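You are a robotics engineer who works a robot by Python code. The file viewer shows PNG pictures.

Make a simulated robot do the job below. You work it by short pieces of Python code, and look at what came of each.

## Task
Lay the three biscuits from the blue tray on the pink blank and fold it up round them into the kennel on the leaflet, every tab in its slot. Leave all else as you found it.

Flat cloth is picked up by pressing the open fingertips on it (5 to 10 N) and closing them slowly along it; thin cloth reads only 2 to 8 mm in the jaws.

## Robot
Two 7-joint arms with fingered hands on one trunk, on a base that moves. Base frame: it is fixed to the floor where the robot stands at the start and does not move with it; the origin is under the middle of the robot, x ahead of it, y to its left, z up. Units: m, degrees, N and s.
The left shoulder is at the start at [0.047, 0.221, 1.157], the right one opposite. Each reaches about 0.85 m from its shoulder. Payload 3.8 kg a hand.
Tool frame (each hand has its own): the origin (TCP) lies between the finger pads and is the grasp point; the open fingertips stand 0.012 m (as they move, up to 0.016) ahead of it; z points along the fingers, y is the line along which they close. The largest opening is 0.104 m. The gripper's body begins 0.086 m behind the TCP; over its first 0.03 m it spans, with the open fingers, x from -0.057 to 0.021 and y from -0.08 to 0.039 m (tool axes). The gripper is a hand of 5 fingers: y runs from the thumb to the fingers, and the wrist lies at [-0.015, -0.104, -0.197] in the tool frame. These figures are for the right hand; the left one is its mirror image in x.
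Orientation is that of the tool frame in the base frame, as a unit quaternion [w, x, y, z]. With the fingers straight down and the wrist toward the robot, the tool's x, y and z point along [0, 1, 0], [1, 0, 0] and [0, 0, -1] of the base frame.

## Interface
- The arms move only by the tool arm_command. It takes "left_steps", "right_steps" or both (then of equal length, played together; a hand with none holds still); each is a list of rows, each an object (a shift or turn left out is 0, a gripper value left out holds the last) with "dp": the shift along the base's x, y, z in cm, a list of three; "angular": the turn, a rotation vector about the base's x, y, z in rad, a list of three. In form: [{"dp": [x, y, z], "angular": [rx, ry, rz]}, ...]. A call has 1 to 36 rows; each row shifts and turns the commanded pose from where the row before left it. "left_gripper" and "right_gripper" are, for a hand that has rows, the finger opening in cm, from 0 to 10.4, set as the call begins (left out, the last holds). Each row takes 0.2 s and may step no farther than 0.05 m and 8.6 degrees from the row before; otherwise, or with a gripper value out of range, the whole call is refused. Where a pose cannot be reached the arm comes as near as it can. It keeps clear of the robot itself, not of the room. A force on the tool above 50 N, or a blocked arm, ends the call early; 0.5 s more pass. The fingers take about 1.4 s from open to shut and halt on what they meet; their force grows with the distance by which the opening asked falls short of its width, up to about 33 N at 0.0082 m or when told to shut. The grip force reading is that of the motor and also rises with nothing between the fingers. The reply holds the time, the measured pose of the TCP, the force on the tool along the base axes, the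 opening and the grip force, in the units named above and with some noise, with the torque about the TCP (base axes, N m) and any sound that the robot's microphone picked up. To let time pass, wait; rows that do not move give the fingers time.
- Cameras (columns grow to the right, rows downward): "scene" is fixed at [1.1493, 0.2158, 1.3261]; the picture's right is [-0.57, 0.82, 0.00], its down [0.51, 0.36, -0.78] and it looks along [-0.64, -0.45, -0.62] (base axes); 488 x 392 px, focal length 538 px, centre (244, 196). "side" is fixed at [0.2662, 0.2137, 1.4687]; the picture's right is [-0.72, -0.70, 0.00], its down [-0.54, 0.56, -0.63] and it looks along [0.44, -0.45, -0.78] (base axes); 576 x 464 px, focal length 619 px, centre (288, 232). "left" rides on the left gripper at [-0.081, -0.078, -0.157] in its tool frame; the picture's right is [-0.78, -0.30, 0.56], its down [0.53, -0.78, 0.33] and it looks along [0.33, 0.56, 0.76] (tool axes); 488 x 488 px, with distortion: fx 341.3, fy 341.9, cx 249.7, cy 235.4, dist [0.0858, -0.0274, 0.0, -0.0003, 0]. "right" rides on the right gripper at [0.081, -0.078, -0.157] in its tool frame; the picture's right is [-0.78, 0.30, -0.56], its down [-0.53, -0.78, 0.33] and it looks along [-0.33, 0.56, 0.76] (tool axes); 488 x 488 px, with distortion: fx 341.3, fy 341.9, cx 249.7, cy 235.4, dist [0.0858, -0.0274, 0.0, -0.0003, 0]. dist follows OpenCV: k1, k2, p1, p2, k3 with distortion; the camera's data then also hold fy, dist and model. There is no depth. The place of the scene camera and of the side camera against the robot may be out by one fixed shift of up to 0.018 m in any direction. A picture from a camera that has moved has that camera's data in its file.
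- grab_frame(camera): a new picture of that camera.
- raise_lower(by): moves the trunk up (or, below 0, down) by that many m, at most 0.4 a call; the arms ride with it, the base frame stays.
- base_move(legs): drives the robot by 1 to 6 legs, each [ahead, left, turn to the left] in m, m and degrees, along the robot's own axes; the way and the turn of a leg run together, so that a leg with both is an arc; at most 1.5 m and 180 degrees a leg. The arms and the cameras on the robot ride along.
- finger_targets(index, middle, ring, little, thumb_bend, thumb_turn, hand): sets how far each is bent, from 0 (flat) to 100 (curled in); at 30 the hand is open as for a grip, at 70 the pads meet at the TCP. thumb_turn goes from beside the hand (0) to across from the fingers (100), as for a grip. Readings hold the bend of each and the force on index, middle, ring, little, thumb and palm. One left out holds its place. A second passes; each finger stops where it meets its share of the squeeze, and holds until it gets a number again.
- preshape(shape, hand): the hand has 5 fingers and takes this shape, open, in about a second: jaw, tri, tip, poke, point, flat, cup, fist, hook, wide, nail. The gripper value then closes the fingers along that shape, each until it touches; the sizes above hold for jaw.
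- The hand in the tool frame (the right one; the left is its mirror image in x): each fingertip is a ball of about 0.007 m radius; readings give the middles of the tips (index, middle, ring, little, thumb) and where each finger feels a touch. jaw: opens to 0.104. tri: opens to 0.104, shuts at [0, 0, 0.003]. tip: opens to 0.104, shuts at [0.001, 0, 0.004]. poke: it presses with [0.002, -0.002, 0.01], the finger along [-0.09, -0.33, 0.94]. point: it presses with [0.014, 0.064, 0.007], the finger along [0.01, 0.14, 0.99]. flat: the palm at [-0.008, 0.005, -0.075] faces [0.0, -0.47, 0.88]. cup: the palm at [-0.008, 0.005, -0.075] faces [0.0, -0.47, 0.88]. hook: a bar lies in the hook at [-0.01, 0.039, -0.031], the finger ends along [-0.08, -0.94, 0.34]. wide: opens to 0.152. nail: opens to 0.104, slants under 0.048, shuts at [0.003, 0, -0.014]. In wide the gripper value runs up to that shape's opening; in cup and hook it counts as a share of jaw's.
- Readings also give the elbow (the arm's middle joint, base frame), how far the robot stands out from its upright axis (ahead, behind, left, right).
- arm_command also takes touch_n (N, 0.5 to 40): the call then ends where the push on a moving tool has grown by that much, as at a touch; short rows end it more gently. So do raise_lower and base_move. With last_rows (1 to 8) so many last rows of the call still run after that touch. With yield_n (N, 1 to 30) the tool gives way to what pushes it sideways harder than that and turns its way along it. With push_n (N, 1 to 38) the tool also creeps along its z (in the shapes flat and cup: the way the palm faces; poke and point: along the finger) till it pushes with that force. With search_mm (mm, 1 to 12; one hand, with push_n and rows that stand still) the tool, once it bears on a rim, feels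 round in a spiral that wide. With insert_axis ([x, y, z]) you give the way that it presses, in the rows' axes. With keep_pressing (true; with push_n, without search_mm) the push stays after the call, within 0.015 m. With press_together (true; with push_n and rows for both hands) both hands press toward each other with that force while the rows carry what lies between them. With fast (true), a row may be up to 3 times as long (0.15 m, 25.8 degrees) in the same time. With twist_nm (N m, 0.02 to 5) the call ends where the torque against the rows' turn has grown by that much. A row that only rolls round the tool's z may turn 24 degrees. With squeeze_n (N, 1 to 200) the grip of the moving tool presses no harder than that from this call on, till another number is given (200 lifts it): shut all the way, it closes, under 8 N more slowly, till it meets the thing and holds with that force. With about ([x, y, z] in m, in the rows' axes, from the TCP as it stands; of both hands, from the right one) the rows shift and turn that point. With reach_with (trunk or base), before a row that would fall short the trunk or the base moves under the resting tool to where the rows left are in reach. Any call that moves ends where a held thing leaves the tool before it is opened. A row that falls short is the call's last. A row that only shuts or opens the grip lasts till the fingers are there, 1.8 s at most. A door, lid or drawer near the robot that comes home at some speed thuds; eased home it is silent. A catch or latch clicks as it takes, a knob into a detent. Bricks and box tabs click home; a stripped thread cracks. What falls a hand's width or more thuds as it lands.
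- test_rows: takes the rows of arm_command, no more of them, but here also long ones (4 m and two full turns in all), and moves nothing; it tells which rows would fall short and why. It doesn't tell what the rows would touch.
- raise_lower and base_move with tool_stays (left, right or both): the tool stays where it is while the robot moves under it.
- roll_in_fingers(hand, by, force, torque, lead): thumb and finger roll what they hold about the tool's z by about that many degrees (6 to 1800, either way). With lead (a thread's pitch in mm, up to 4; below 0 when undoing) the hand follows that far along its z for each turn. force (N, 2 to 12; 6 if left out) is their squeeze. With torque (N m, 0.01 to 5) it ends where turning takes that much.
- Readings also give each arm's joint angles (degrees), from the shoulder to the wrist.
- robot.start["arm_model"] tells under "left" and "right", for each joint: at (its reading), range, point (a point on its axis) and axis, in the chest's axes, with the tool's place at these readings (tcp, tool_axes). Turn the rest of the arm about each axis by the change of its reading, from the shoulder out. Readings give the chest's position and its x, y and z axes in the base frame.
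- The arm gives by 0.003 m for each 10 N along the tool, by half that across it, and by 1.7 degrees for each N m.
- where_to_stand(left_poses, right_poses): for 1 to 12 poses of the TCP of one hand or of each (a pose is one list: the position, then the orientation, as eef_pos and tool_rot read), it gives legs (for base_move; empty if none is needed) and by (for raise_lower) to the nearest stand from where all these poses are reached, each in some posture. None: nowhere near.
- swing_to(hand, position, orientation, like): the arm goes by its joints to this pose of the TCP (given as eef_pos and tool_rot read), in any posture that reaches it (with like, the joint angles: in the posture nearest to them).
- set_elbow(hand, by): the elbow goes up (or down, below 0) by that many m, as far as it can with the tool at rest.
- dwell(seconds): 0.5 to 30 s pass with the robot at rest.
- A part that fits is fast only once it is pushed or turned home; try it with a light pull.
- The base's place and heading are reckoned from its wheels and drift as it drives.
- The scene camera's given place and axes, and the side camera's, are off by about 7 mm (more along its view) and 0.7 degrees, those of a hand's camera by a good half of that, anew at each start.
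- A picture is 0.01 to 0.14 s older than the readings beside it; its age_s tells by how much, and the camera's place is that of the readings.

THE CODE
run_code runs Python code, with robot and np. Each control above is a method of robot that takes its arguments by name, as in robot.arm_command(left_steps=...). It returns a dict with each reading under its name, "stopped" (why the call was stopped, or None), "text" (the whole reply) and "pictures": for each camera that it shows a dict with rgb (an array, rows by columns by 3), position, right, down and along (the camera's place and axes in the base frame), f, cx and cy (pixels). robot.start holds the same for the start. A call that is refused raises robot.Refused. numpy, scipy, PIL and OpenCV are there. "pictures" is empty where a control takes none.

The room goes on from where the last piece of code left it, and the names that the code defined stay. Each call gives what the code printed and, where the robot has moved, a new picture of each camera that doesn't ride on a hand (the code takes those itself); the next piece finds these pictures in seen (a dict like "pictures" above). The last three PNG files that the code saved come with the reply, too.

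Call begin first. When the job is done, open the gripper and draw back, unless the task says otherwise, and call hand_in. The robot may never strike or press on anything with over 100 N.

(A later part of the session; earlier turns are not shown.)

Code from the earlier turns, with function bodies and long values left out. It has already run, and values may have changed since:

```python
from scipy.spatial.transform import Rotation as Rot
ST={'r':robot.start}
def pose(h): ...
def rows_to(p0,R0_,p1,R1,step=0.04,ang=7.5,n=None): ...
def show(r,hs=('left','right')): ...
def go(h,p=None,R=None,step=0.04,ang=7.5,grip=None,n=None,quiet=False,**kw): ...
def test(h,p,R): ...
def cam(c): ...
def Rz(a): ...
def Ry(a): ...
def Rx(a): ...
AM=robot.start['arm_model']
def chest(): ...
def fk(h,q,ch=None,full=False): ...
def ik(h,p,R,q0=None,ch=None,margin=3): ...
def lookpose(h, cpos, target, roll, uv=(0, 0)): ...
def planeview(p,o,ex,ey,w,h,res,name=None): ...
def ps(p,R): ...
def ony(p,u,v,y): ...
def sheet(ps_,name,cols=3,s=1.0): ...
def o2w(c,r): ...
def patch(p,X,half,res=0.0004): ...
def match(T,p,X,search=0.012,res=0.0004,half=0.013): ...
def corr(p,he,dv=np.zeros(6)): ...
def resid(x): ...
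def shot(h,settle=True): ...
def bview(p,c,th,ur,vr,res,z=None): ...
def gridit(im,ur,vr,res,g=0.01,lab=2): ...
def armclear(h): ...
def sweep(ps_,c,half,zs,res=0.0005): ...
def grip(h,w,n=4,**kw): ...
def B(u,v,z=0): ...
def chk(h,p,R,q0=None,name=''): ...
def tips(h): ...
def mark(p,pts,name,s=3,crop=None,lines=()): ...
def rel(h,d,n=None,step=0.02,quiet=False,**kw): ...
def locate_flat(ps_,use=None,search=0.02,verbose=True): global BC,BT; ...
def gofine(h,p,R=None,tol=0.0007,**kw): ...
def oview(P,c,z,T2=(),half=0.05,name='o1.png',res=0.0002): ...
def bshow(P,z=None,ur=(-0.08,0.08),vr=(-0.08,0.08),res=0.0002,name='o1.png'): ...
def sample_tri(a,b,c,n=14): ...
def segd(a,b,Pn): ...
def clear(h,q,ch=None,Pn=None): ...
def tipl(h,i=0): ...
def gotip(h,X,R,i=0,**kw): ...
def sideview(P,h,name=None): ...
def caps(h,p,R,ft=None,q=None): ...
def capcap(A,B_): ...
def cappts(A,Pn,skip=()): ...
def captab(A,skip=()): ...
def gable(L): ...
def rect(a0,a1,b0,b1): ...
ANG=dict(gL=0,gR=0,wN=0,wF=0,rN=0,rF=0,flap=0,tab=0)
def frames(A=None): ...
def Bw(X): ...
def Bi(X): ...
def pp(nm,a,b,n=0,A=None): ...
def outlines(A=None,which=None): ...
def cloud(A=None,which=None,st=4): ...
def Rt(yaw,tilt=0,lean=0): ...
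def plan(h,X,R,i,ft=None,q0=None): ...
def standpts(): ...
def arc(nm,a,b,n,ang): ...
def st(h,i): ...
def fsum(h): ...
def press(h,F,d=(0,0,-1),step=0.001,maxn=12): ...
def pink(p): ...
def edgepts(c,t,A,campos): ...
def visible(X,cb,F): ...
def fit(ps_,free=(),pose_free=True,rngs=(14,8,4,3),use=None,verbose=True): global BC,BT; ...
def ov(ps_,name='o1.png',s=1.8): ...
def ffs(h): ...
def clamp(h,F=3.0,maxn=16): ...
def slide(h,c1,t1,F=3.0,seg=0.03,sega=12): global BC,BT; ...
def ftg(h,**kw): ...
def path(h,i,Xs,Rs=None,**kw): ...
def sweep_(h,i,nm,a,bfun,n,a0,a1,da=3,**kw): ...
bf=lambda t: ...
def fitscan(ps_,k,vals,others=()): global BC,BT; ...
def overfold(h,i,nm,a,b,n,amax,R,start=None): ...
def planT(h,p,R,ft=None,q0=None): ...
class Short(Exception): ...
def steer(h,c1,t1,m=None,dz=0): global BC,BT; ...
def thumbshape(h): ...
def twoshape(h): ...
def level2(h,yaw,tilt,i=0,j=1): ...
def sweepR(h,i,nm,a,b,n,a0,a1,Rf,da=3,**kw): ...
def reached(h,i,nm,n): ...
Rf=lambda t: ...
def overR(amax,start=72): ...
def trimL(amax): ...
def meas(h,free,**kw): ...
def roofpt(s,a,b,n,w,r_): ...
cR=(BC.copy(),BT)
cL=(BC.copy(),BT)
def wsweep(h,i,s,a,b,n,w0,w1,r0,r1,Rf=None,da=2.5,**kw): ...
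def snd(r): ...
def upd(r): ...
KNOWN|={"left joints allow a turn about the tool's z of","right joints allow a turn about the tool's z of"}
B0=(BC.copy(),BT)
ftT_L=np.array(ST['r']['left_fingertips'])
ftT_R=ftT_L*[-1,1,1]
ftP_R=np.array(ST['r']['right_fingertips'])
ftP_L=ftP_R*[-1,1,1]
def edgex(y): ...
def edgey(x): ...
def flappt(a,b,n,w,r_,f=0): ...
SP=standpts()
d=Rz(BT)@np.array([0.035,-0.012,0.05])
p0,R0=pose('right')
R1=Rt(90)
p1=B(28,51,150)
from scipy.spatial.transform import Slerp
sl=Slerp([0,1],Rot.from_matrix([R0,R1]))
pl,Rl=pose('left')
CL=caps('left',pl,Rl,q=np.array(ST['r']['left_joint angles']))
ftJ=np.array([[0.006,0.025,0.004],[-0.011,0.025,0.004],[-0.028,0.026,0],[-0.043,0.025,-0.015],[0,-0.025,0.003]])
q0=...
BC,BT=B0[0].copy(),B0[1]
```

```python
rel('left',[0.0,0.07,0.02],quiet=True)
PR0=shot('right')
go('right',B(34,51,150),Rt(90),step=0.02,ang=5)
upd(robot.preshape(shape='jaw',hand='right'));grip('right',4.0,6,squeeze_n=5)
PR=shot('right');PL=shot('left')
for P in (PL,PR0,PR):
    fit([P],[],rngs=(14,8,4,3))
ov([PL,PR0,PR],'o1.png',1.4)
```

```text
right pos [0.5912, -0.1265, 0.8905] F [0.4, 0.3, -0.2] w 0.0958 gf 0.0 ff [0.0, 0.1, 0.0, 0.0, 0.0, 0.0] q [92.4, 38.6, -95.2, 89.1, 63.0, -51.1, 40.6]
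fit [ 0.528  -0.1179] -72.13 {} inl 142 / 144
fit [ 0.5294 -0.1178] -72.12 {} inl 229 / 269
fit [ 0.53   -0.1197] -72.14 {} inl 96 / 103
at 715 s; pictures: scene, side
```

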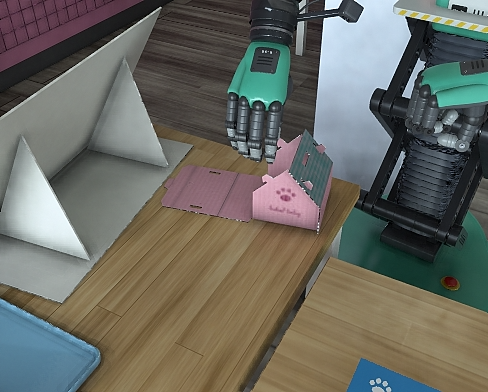

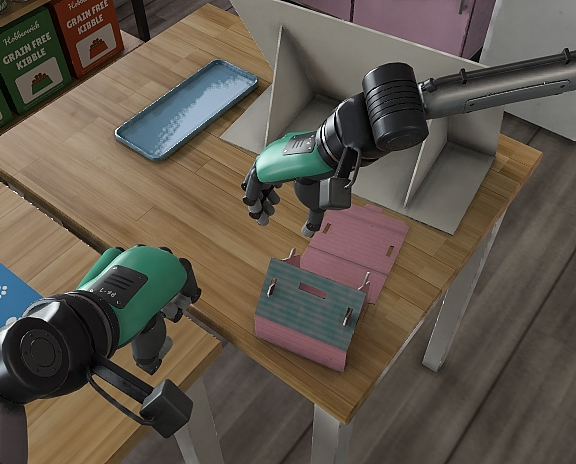

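```python
BC=np.array([0.5297,-0.1187,0.7403]);BT=-72.13
go('right',B(30,50.7,125),Rt(90),step=0.015,quiet=True)
r=go('right',B(30,50.7,60),Rt(90),step=0.008,touch_n=3)
print(Bi(tips('right')).round(1))
PR=shot('right');PL=shot('left')
ov([PL,PR],'o1.png',1.8)
```

```text
right pos [0.5877, -0.133, 0.7993] F [0.0, -0.5, -0.1] w 0.0409 gf 0.0 ff [0.0, 0.0, 0.0, 0.0, 0.2, 0.0] q [84.3, 36.5, -98.8, 84.2, 53.4, -43.4, 46.9]
[[25.8 77.5 54.9]
 [42.9 77.3 55.6]
 [58.4 77.7 58.8]
 [73.3 80.8 70.8]
 [31.4 21.3 56.1]]
at 720 s; pictures: scene, side, o1.png
```

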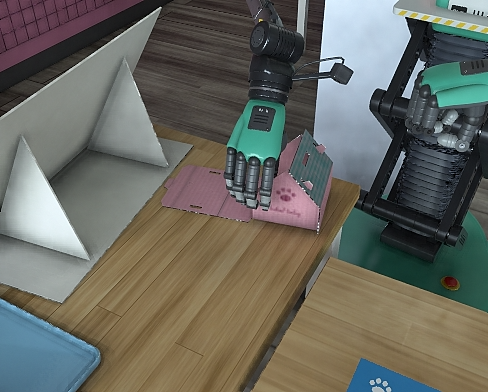

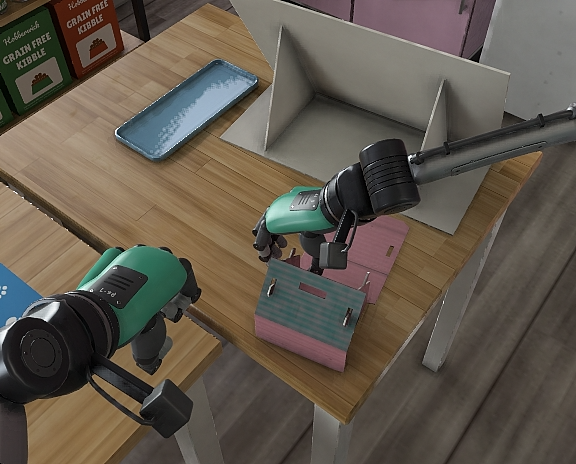

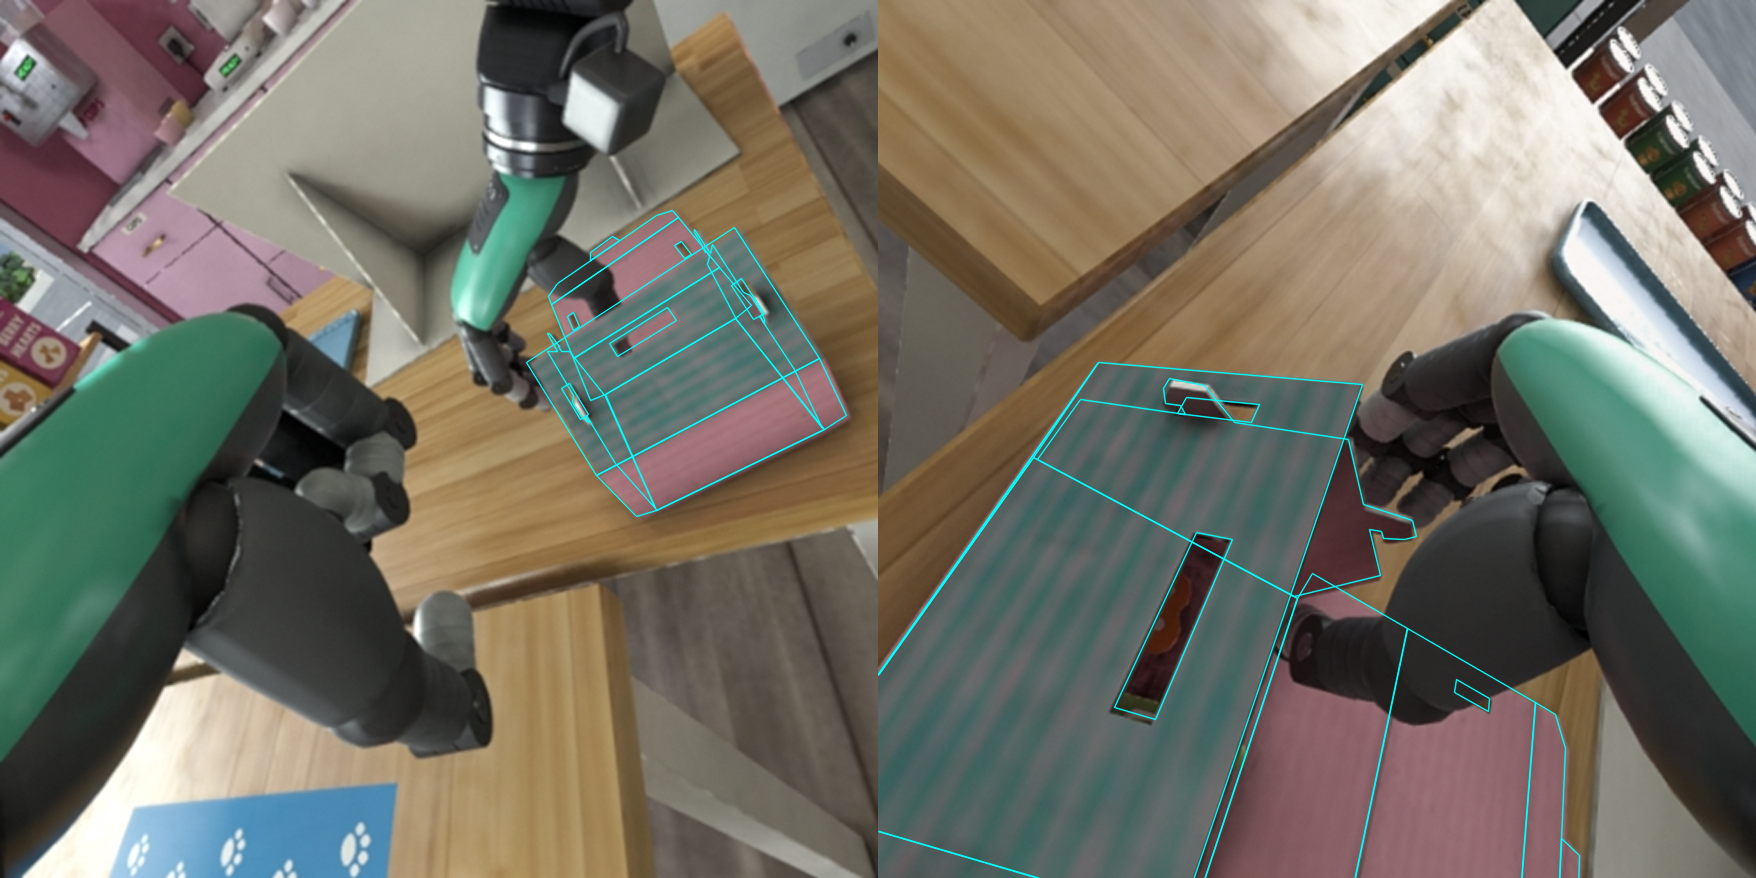

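```python
r=grip('right',0,10,squeeze_n=5);show(r,['right'])
steer('right',(0.524,-0.108),-73)
steer('right',(0.520,-0.110),-95)
PR=shot('right');PL=shot('left')
b=(BC.copy(),BT)
fit([PL],[],rngs=(14,8,4,3))
ov([PL,PR],'o1.png',1.8)
```

```text
right pos [0.5881, -0.133, 0.7989] F [0.4, -0.5, -0.2] w 0.0 gf 4.5 ff [3.2, 1.2, 0.3, 0.0, 4.8, 0.0] q [84.3, 36.5, -98.8, 84.3, 53.4, -43.4, 47.0]
right pos [0.5819, -0.1214, 0.7988] F [0.3, -0.2, 0.4] w 0.0 gf 5.0 ff [3.1, 1.3, 0.3, 0.0, 4.9, 0.0] q [84.1, 35.4, -98.5, 85.1, 52.0, -45.3, 49.3]
right pos [0.5669, -0.1433, 0.8007] F [-0.1, 0.8, 0.3] w 0.0 gf 4.6 ff [2.9, 1.8, 0.4, 0.0, 4.6, 0.0] q [82.5, 36.4, -97.3, 91.2, 39.9, -60.9, 76.4]
fit [ 0.5169 -0.1107] -93.17 {} inl 184 / 189
at 729 s; pictures: scene, side, o1.png
```

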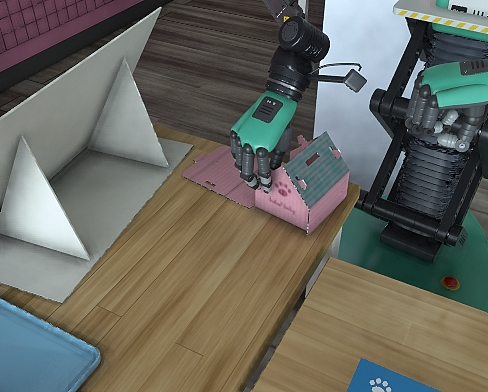

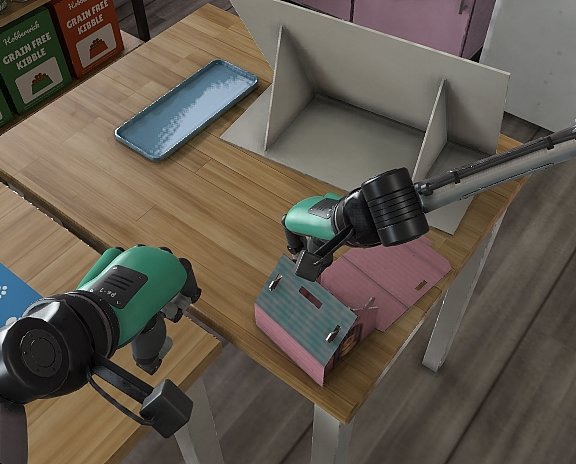

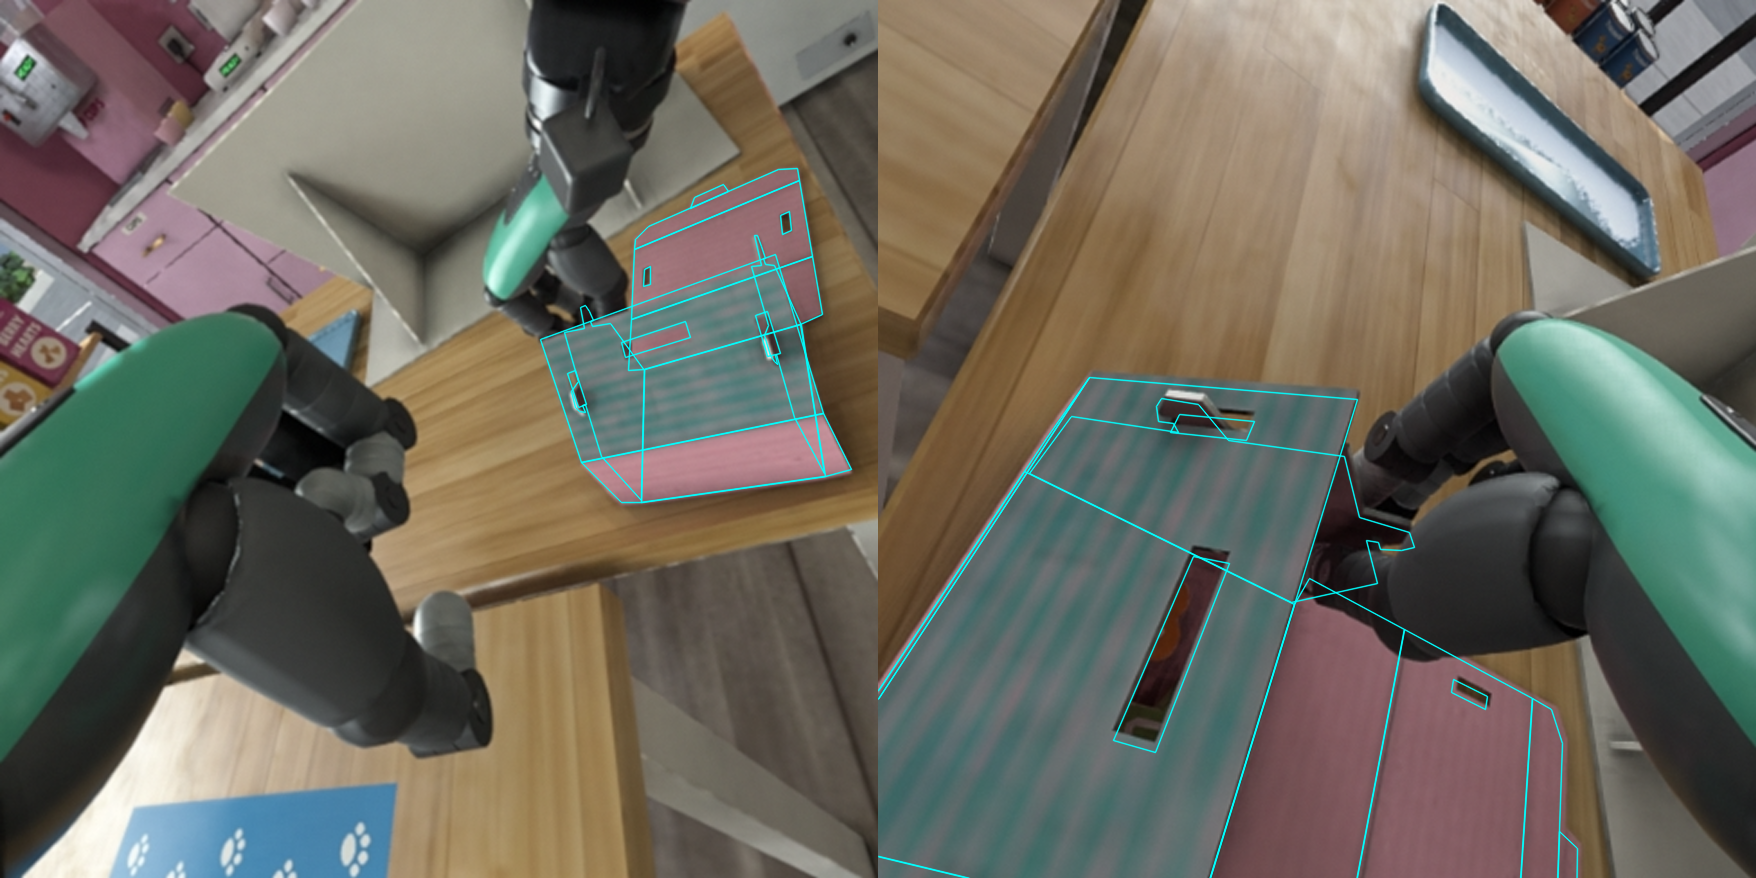

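```python
steer('right',(0.514,-0.121),-112)
PR=shot('right');PL=shot('left')
fit([PL],[],rngs=(14,8,4,3))
ov([PL,PR],'o1.png',1.8)
```

```text
right pos [0.5532, -0.1704, 0.7984] F [-0.4, 1.5, 0.9] w 0.0 gf 5.1 ff [2.8, 2.0, 0.3, 0.0, 5.1, 0.0] q [81.1, 36.5, -96.2, 93.3, 37.4, -73.9, 93.1]
fit [ 0.5142 -0.1218] -110.75 {} inl 153 / 164
at 733 s; pictures: scene, side, o1.png
```

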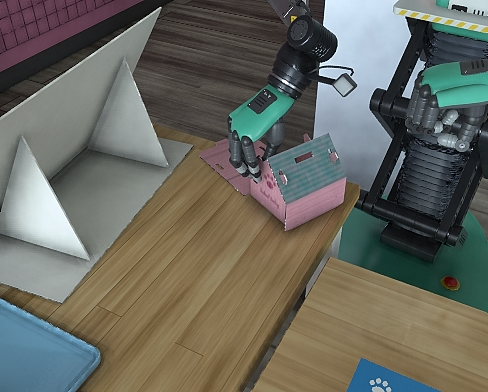

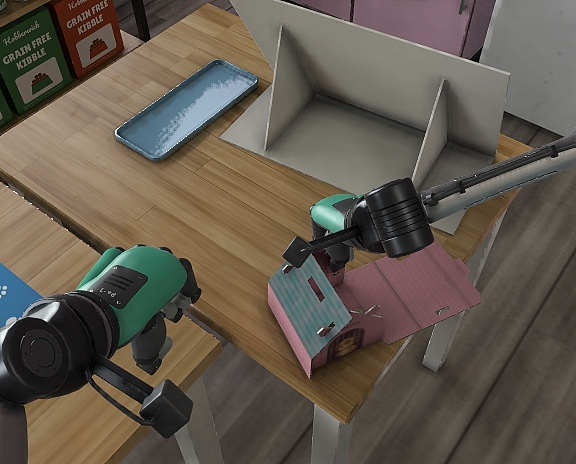

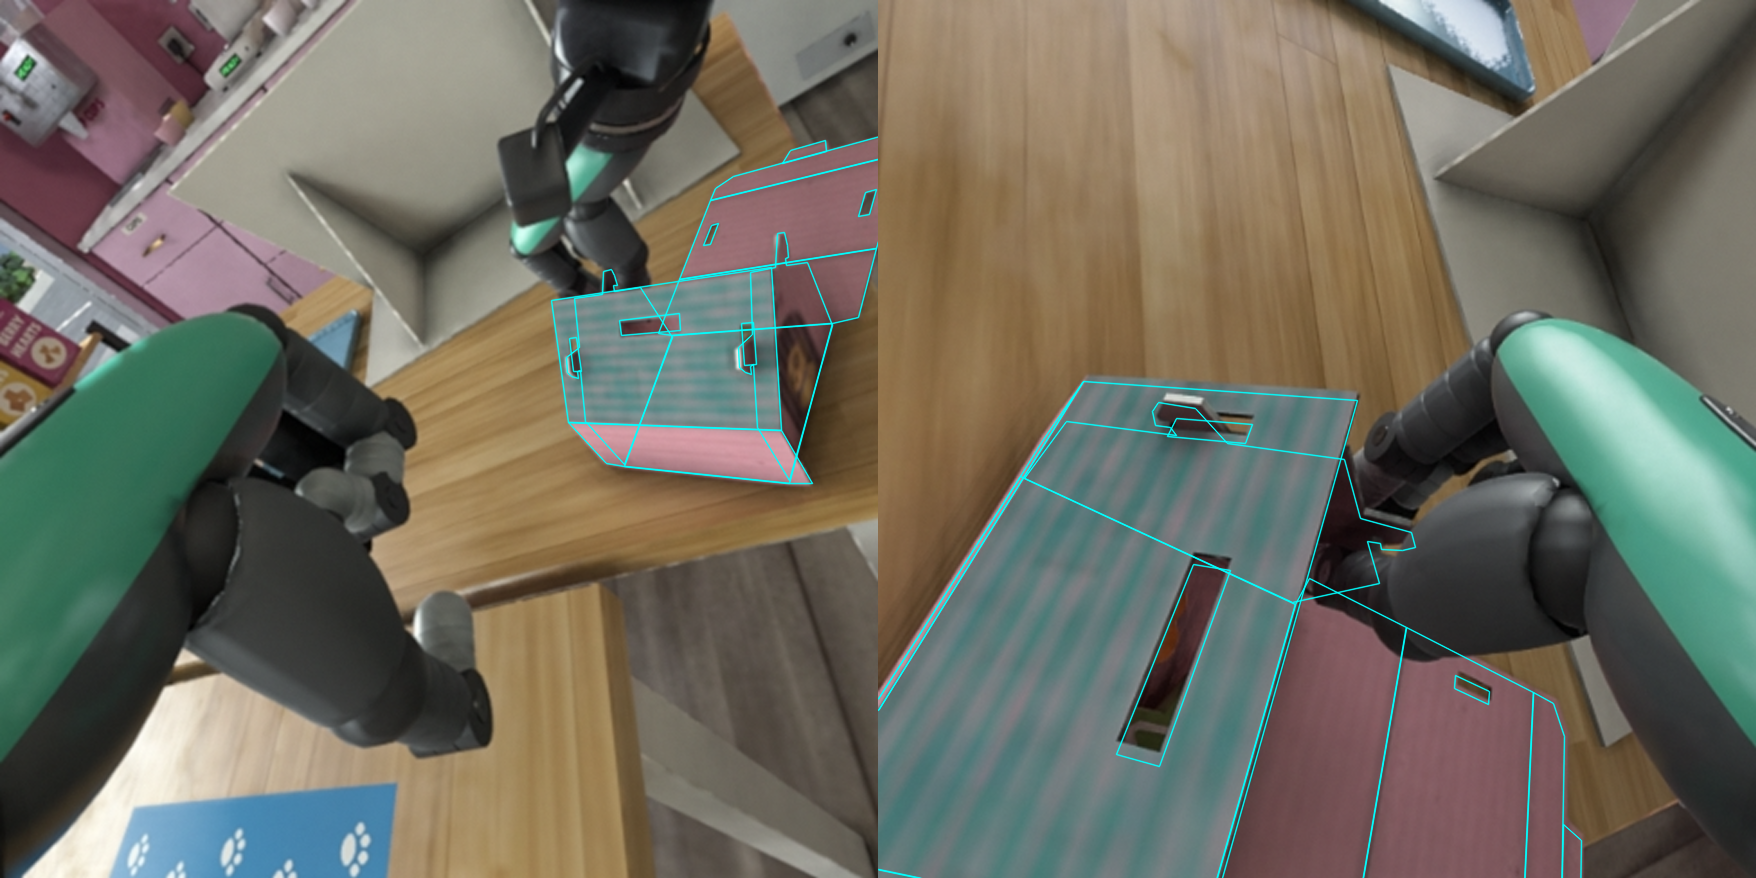

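```python
grip('right',3.6,6)
r=rel('right',[0,0,0.10],step=0.012,touch_n=3)
thumbshape('right')
upd(robot.preshape(shape='point',hand='left'));upd(robot.dwell(seconds=1.5))
print(ST['r']['left_bend'],ST['r']['left_fingertips'])
PL=shot('left');fit([PL],[],rngs=(10,6,4,3));cL=(BC.copy(),BT)
def chk(h,p1,R1,n=6,A=None,ft=None):
    p0,R0=pose(h);sl=Slerp([0,1],Rot.from_matrix([R0,R1]));q0=None
    o='left' if h=='right' else 'right';po,Ro=pose(o);CO=caps(o,po,Ro,q=np.array(ST['r'][o+'_joint angles']));cl=cloud(A)
    for t in np.linspace(0,1,n):
        P=planT(h,p0+(np.array(p1)-p0)*t,sl(t).as_matrix(),ft,q0=q0);q0=P['q'];print(round(t,2),'e',P['e'],'box',cappts(P['C'],cl),'stand',cappts(P['C'],SP),'other',capcap(P['C'],CO),'tab',captab(P['C']),np.round(q0))
Rf=Rt(180,-15)
p1=flappt(-36,42,110,0,0)-Rf@tipl('right',4)
chk('right',p1,Rf)
```

```text
right pos [0.551, -0.1693, 0.8978] F [-0.7, -0.1, 1.0] w 0.0348 gf 0.0 ff [0.0, 0.0, 0.1, 0.1, 0.0, 0.0] q [89.1, 39.6, -90.5, 100.2, 45.7, -83.0, 88.0]
right [99.0, 100.0, 100.0, 100.0, 43.0, 100.0] [[0.005, -0.007, -0.056], [-0.01, -0.007, -0.057], [-0.025, -0.01, -0.062], [-0.036, -0.009, -0.066], [0.001, -0.028, -0.015]]
[29.0, 100.0, 100.0, 100.0, 99.0, 87.0] [[-0.0142, 0.063, 0.0007], [0.0097, -0.0064, -0.0573], [0.0239, -0.0082, -0.0621], [0.0375, -0.0094, -0.0665], [-0.0173, 0.0308, -0.0267]]
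fit [ 0.5142 -0.1218] -110.77 {} inl 158 / 174
0.0 e 0.0 box (0.062, 'thumb') stand (0.138, 'elbow') other (0.07, 'cam', 'indexp') tab (0.167, 'thumb') [ 89.  40. -90. 100.  46. -83.  88.]
0.2 e 0.0 box (0.08, 'index') stand (0.138, 'knuck') other (0.138, 'cam', 'indexp') tab (0.155, 'thumb') [ 87.  54. -92. 112.  43. -66.  75.]
0.4 e 0.0 box (0.084, 'index') stand (0.115, 'wrist') other (0.199, 'knuck', 'index') tab (0.142, 'thumb') [ 86.  68. -95. 118.  47. -46.  55.]
0.6 e 0.0 box (0.102, 'index') stand (0.081, 'wrist') other (0.23, 'knuck', 'index') tab (0.129, 'thumb') [ 86.  78. -98. 117.  69. -29.  17.]
0.8 e 0.0 box (0.115, 'thumb') stand (0.062, 'wrist') other (0.267, 'knuck', 'index') tab (0.116, 'thumb') [ 77.  83. -92. 112. 115. -28. -44.]
1.0 e 0.0 box (0.104, 'thumb') stand (0.059, 'wrist') other (0.307, 'ringp', 'index') tab (0.103, 'thumb') [ 73.  84. -89. 104. 139. -43. -83.]
at 750 s; pictures: scene, side
```

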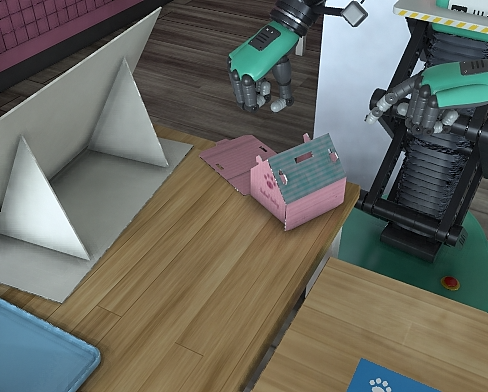

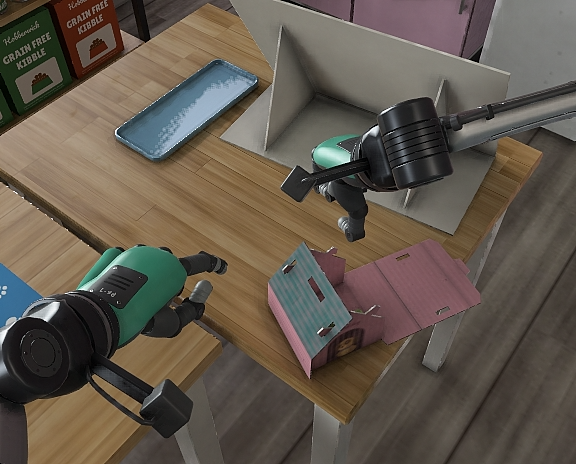

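```python
r=go('right',p1,Rf,step=0.012,ang=3,touch_n=4)
r=gotip('right',flappt(-36,42,45,0,0),Rf,4,step=0.012,touch_n=3)
PR=shot('right');fit([PR],[],rngs=(10,6,4,3));cR=(BC.copy(),BT)
ov([PR],'o1.png',2.2)
```

```text
right pos [0.4088, -0.3003, 0.8419] F [0.2, 0.8, -0.4] w 0.0341 gf 0.2 ff [0.1, 0.0, 0.1, 0.0, 0.1, 0.0] q [74.6, 83.7, -91.8, 104.3, 139.4, -42.4, -83.5]
right pos [0.4071, -0.3019, 0.7754] F [-0.6, 0.9, -0.5] w 0.0341 gf 0.0 ff [0.0, 0.1, 0.0, 0.0, 0.0, 0.0] q [72.8, 77.7, -98.8, 96.9, 146.4, -38.9, -94.8]
fit [ 0.5157 -0.1211] -110.74 {} inl 227 / 259
at 762 s; pictures: scene, side, o1.png
```

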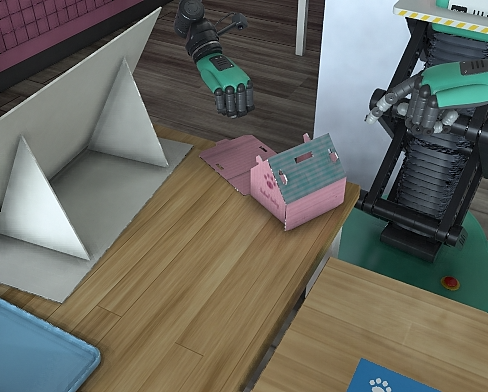

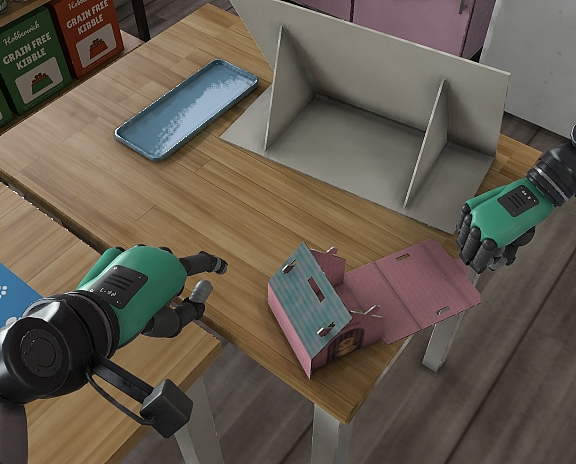

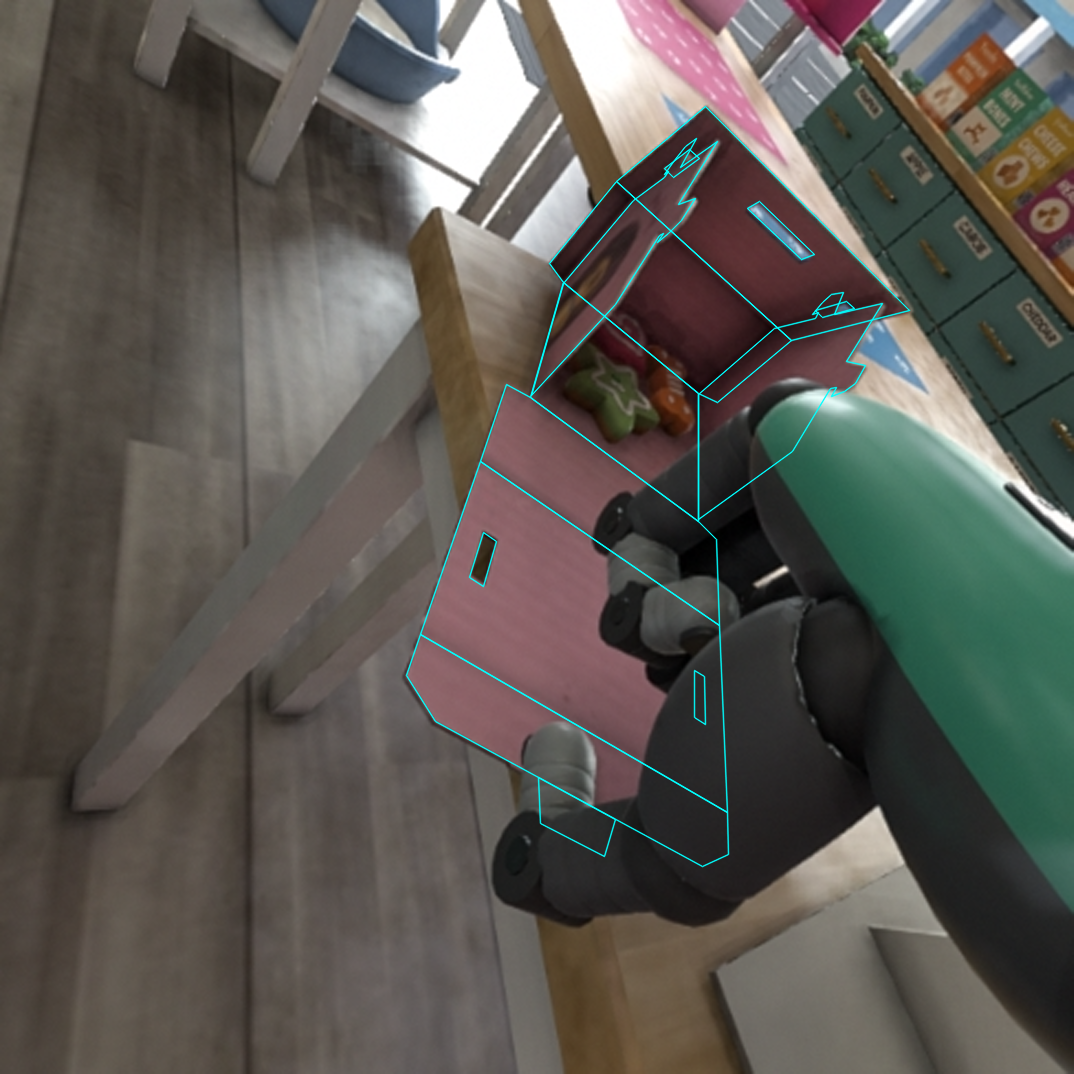

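```python
BC,BT=cL[0].copy(),cL[1]
Rb=Rt(35,-25)
X1=roofpt('N',-25,40,-30,90,42)
chk('left',X1-Rb@tipl('left',0),Rb,4)
r=gotip('left',X1,Rb,0,step=0.012,ang=3,touch_n=3)
PL=shot('left');fit([PL],[],rngs=(10,6,4,3));cL=(BC.copy(),BT)
def feel(h,i,d,thr=0.3,step=0.0007,maxn=25):
    d=np.array(d,float);d/=np.linalg.norm(d)
    for k in range(maxn):
        r=rel(h,d*step,n=1,quiet=True)
        if r[h+'_finger forces'][i]>thr: break
    print('feel',k,end=' ');st(h,i)
r=path('left',0,[roofpt('N',-25,40,n,90,42) for n in (-22,-14)])
nN=roofpt('N',0,40,10,90,42)-roofpt('N',0,40,0,90,42)
feel('left',0,nN)
PL=shot('left');ov([PL],'o1.png',2)
```

```text
0.0 e 0.0 box (0.155, 'index') stand (0.381, 'index') other (0.325, 'index', 'knuck') tab (0.212, 'index') [ 73.  47. -65.  88. 105. -53. -42.]
0.33 e 0.0 box (0.109, 'index') stand (0.368, 'index') other (0.289, 'index', 'knuck') tab (0.175, 'index') [ 67.  46. -65.  89. 107. -48. -47.]
0.67 e 0.0 box (0.064, 'index') stand (0.337, 'index') other (0.255, 'index', 'ringp') tab (0.137, 'index') [ 61.  43. -65.  88. 108. -43. -54.]
1.0 e 0.0 box (0.023, 'index') stand (0.307, 'index') other (0.221, 'index', 'middlep') tab (0.098, 'thumbbase') [ 54.  39. -64.  85. 111. -40. -64.]
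left pos [0.5088, -0.0077, 0.821] F [0.5, -0.1, 0.2] w 0.0001 gf 0.1 ff [0.0, 0.0, 0.1, 0.2, 0.0, 0.0] q [54.9, 39.4, -64.1, 85.6, 110.2, -39.8, -62.6]
fit [ 0.5147 -0.1221] -110.81 {} inl 167 / 174
feel 9 left tip [-33.6 -25.7  89.2] F(u,v,z) [-0.8  0.1  0.3] ff [0.5, 0.0, 0.0, 0.1, 0.0, 0.0]
at 775 s; pictures: scene, side, o1.png
```

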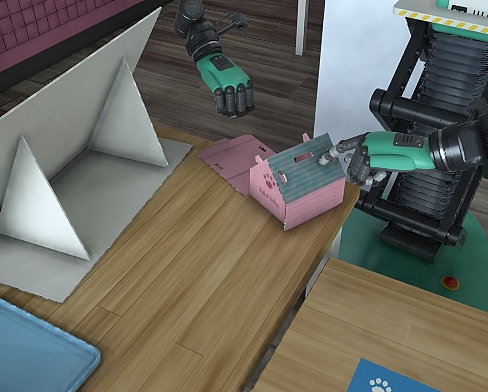

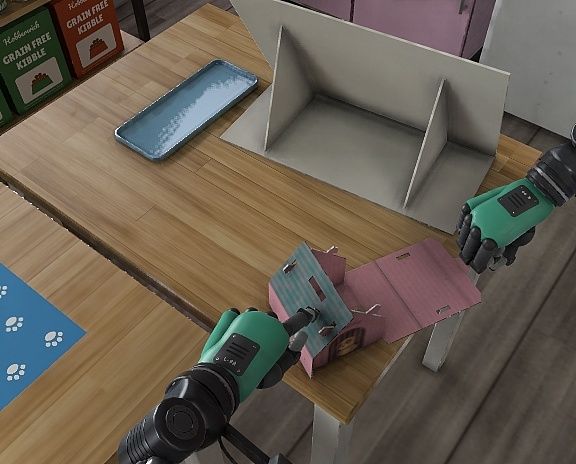

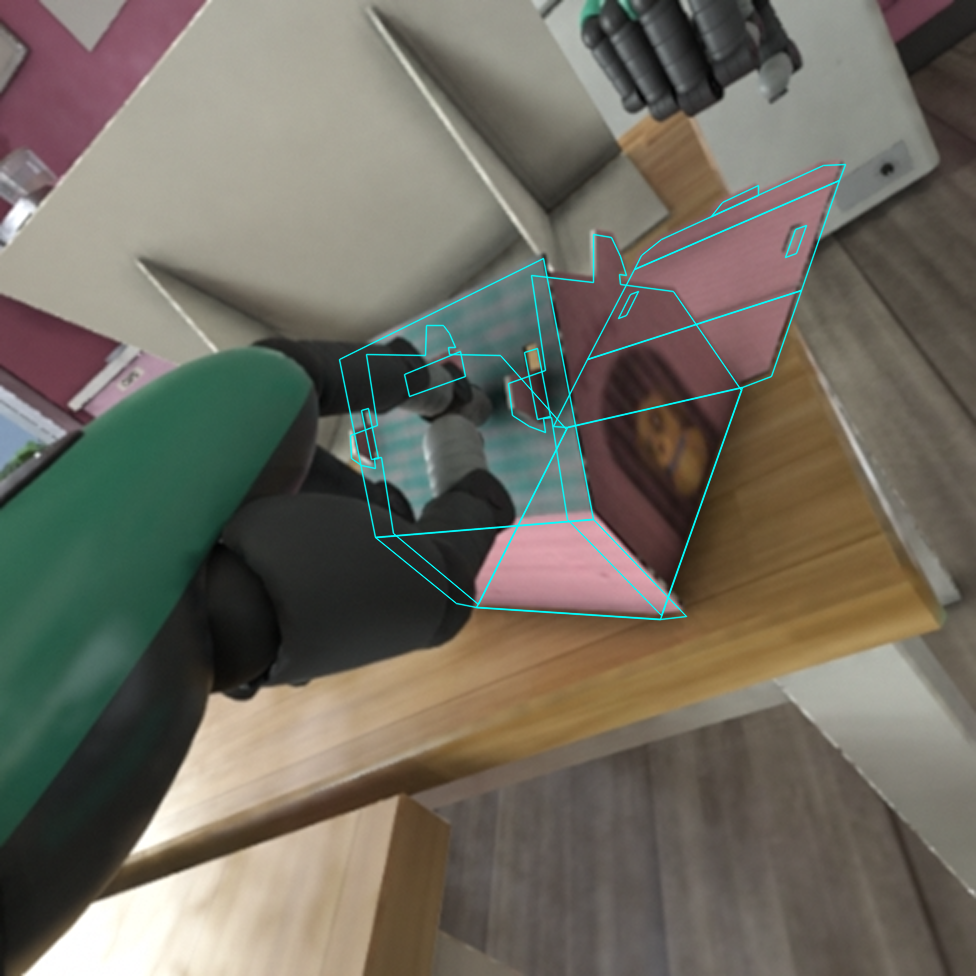

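```python
PR=shot('right');fit([PR],[],rngs=(10,6,4,3));cR=(BC.copy(),BT)
r=path('right',4,[flappt(-36,42,n,0,0) for n in (30,15,0,-11.5)],touch_n=3);st('right',4)
r=path('right',4,[flappt(-36,b,-11.5,0,0) for b in (34,26,18,10)],touch_n=3);st('right',4)
PR1=shot('right')
def fsweep(w0,w1,r0,r1,a=-36,b=10,n=-9,da=2.5,Rf_=None,**kw):
    k=max(1,int(np.ceil(max(abs(w1-w0),abs(r1-r0)*0.6)/da)));ts=np.linspace(0,1,k+1)[1:]
    return path('right',4,[flappt(a,b,n,w0+(w1-w0)*t,r0+(r1-r0)*t) for t in ts],[Rf_(t) for t in ts] if Rf_ else None,**kw)
r=fsweep(0,25,0,4,touch_n=4);st('right',4);st('left',0)
PR=shot('right');PL=shot('left')
ANG.update(wF=25,rF=4)
fit([PR],['wF','rF'],rngs=(14,8,4,3))
ov([PR1,PR,PL],'o1.png',1.3)
```

```text
fit [ 0.5154 -0.1227] -110.52 {} inl 236 / 268
right tip [232.8 -36.3  -9.8] F(u,v,z) [ 0.3 -0.1  0.2] ff [0.0, 0.0, 0.0, 0.1, 0.0, 0.0] 
right tip [201.6 -34.5 -11.3] F(u,v,z) [ 0.1 -0.6  0.4] ff [0.0, 0.1, 0.0, 0.0, 0.1, 0.0] 
right tip [190.7 -37.3  59.5] F(u,v,z) [-0.2  0.2 -1. ] ff [0.1, 0.1, 0.1, 0.0, 0.3, 0.0] 
left tip [-34.8 -26.2  88.9] F(u,v,z) [-1.1 -0.1 -0.5] ff [0.7, 0.0, 0.0, 0.0, 0.0, 0.0] 
fit [ 0.5162 -0.1209] -110.21 {'wF': (21.9, 16, 16), 'rF': (6.4, 39, 42)} inl 212 / 285
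at 785 s; pictures: scene, side, o1.png
```

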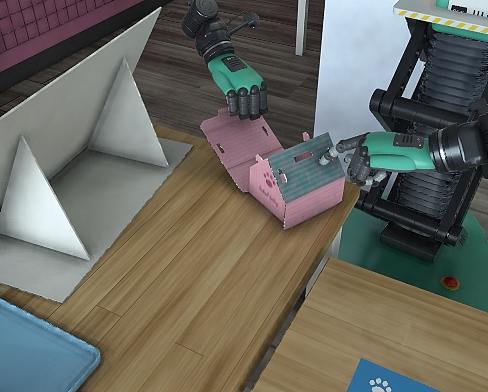

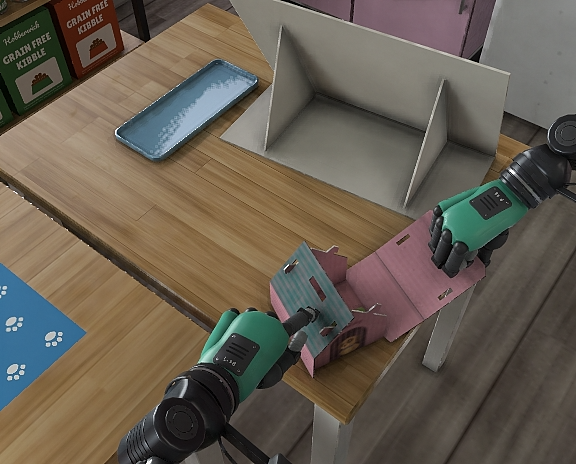

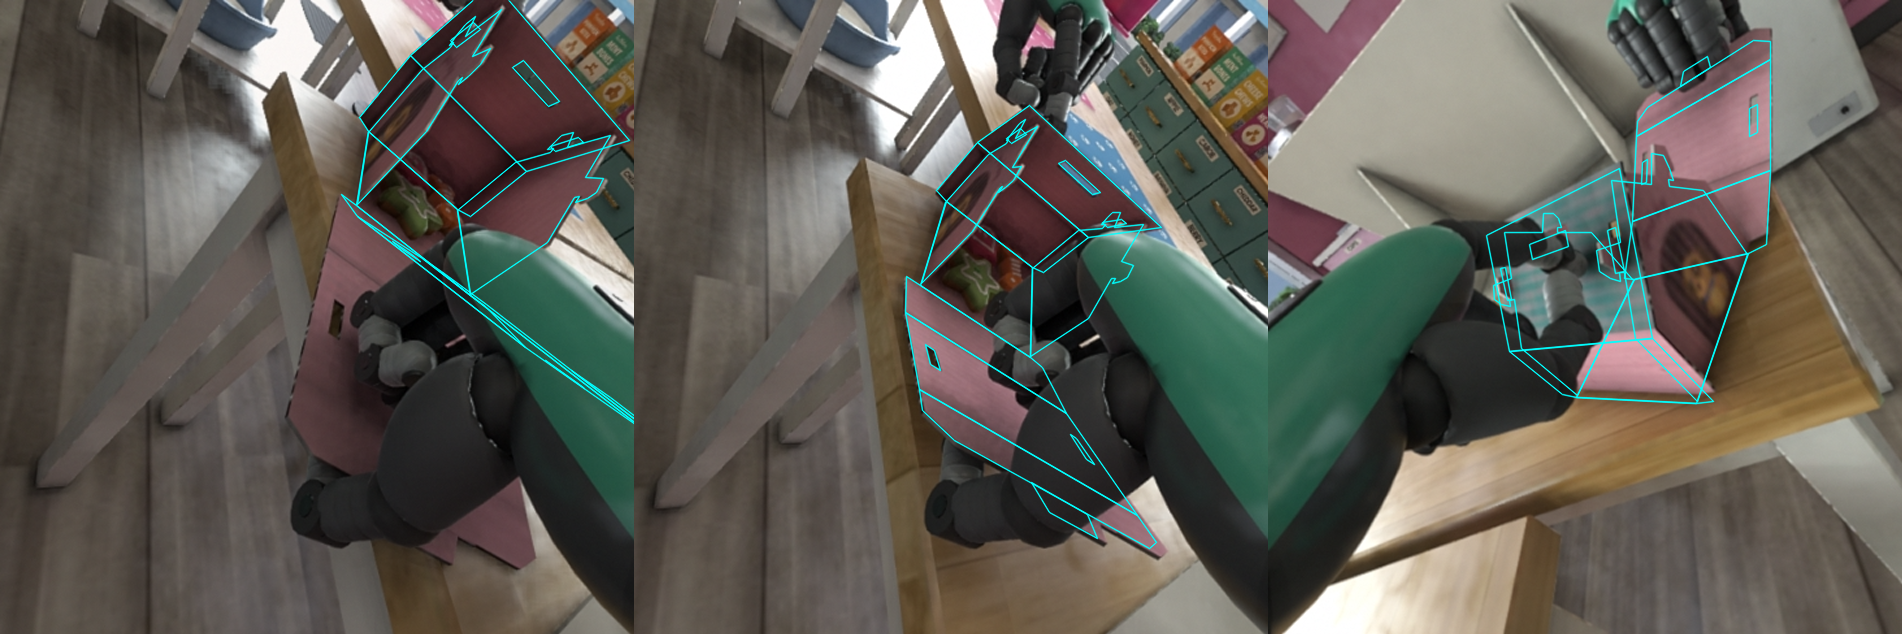

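```python
BC,BT=cR[0].copy(),cR[1]
r=fsweep(25,55,4,7,touch_n=4);st('right',4);st('left',0)
PR=shot('right');PL=shot('left')
ANG.update(wF=55,rF=7)
ov([PR,PL],'o1.png',1.8)
mark(cam('scene'),[],'m.png',6,(200,80,370,240));
```

```text
right tip [136.3 -34.7 122.4] F(u,v,z) [ 1.2 -0.6 -0.4] ff [0.0, 0.0, 0.1, 0.1, 0.3, 0.1] 
left tip [-35.6 -26.9  88.9] F(u,v,z) [-0.3 -0.   0.3] ff [0.7, 0.1, 0.1, 0.1, 0.0, 0.0]
at 790 s; pictures: scene, side, o1.png, m.png
```

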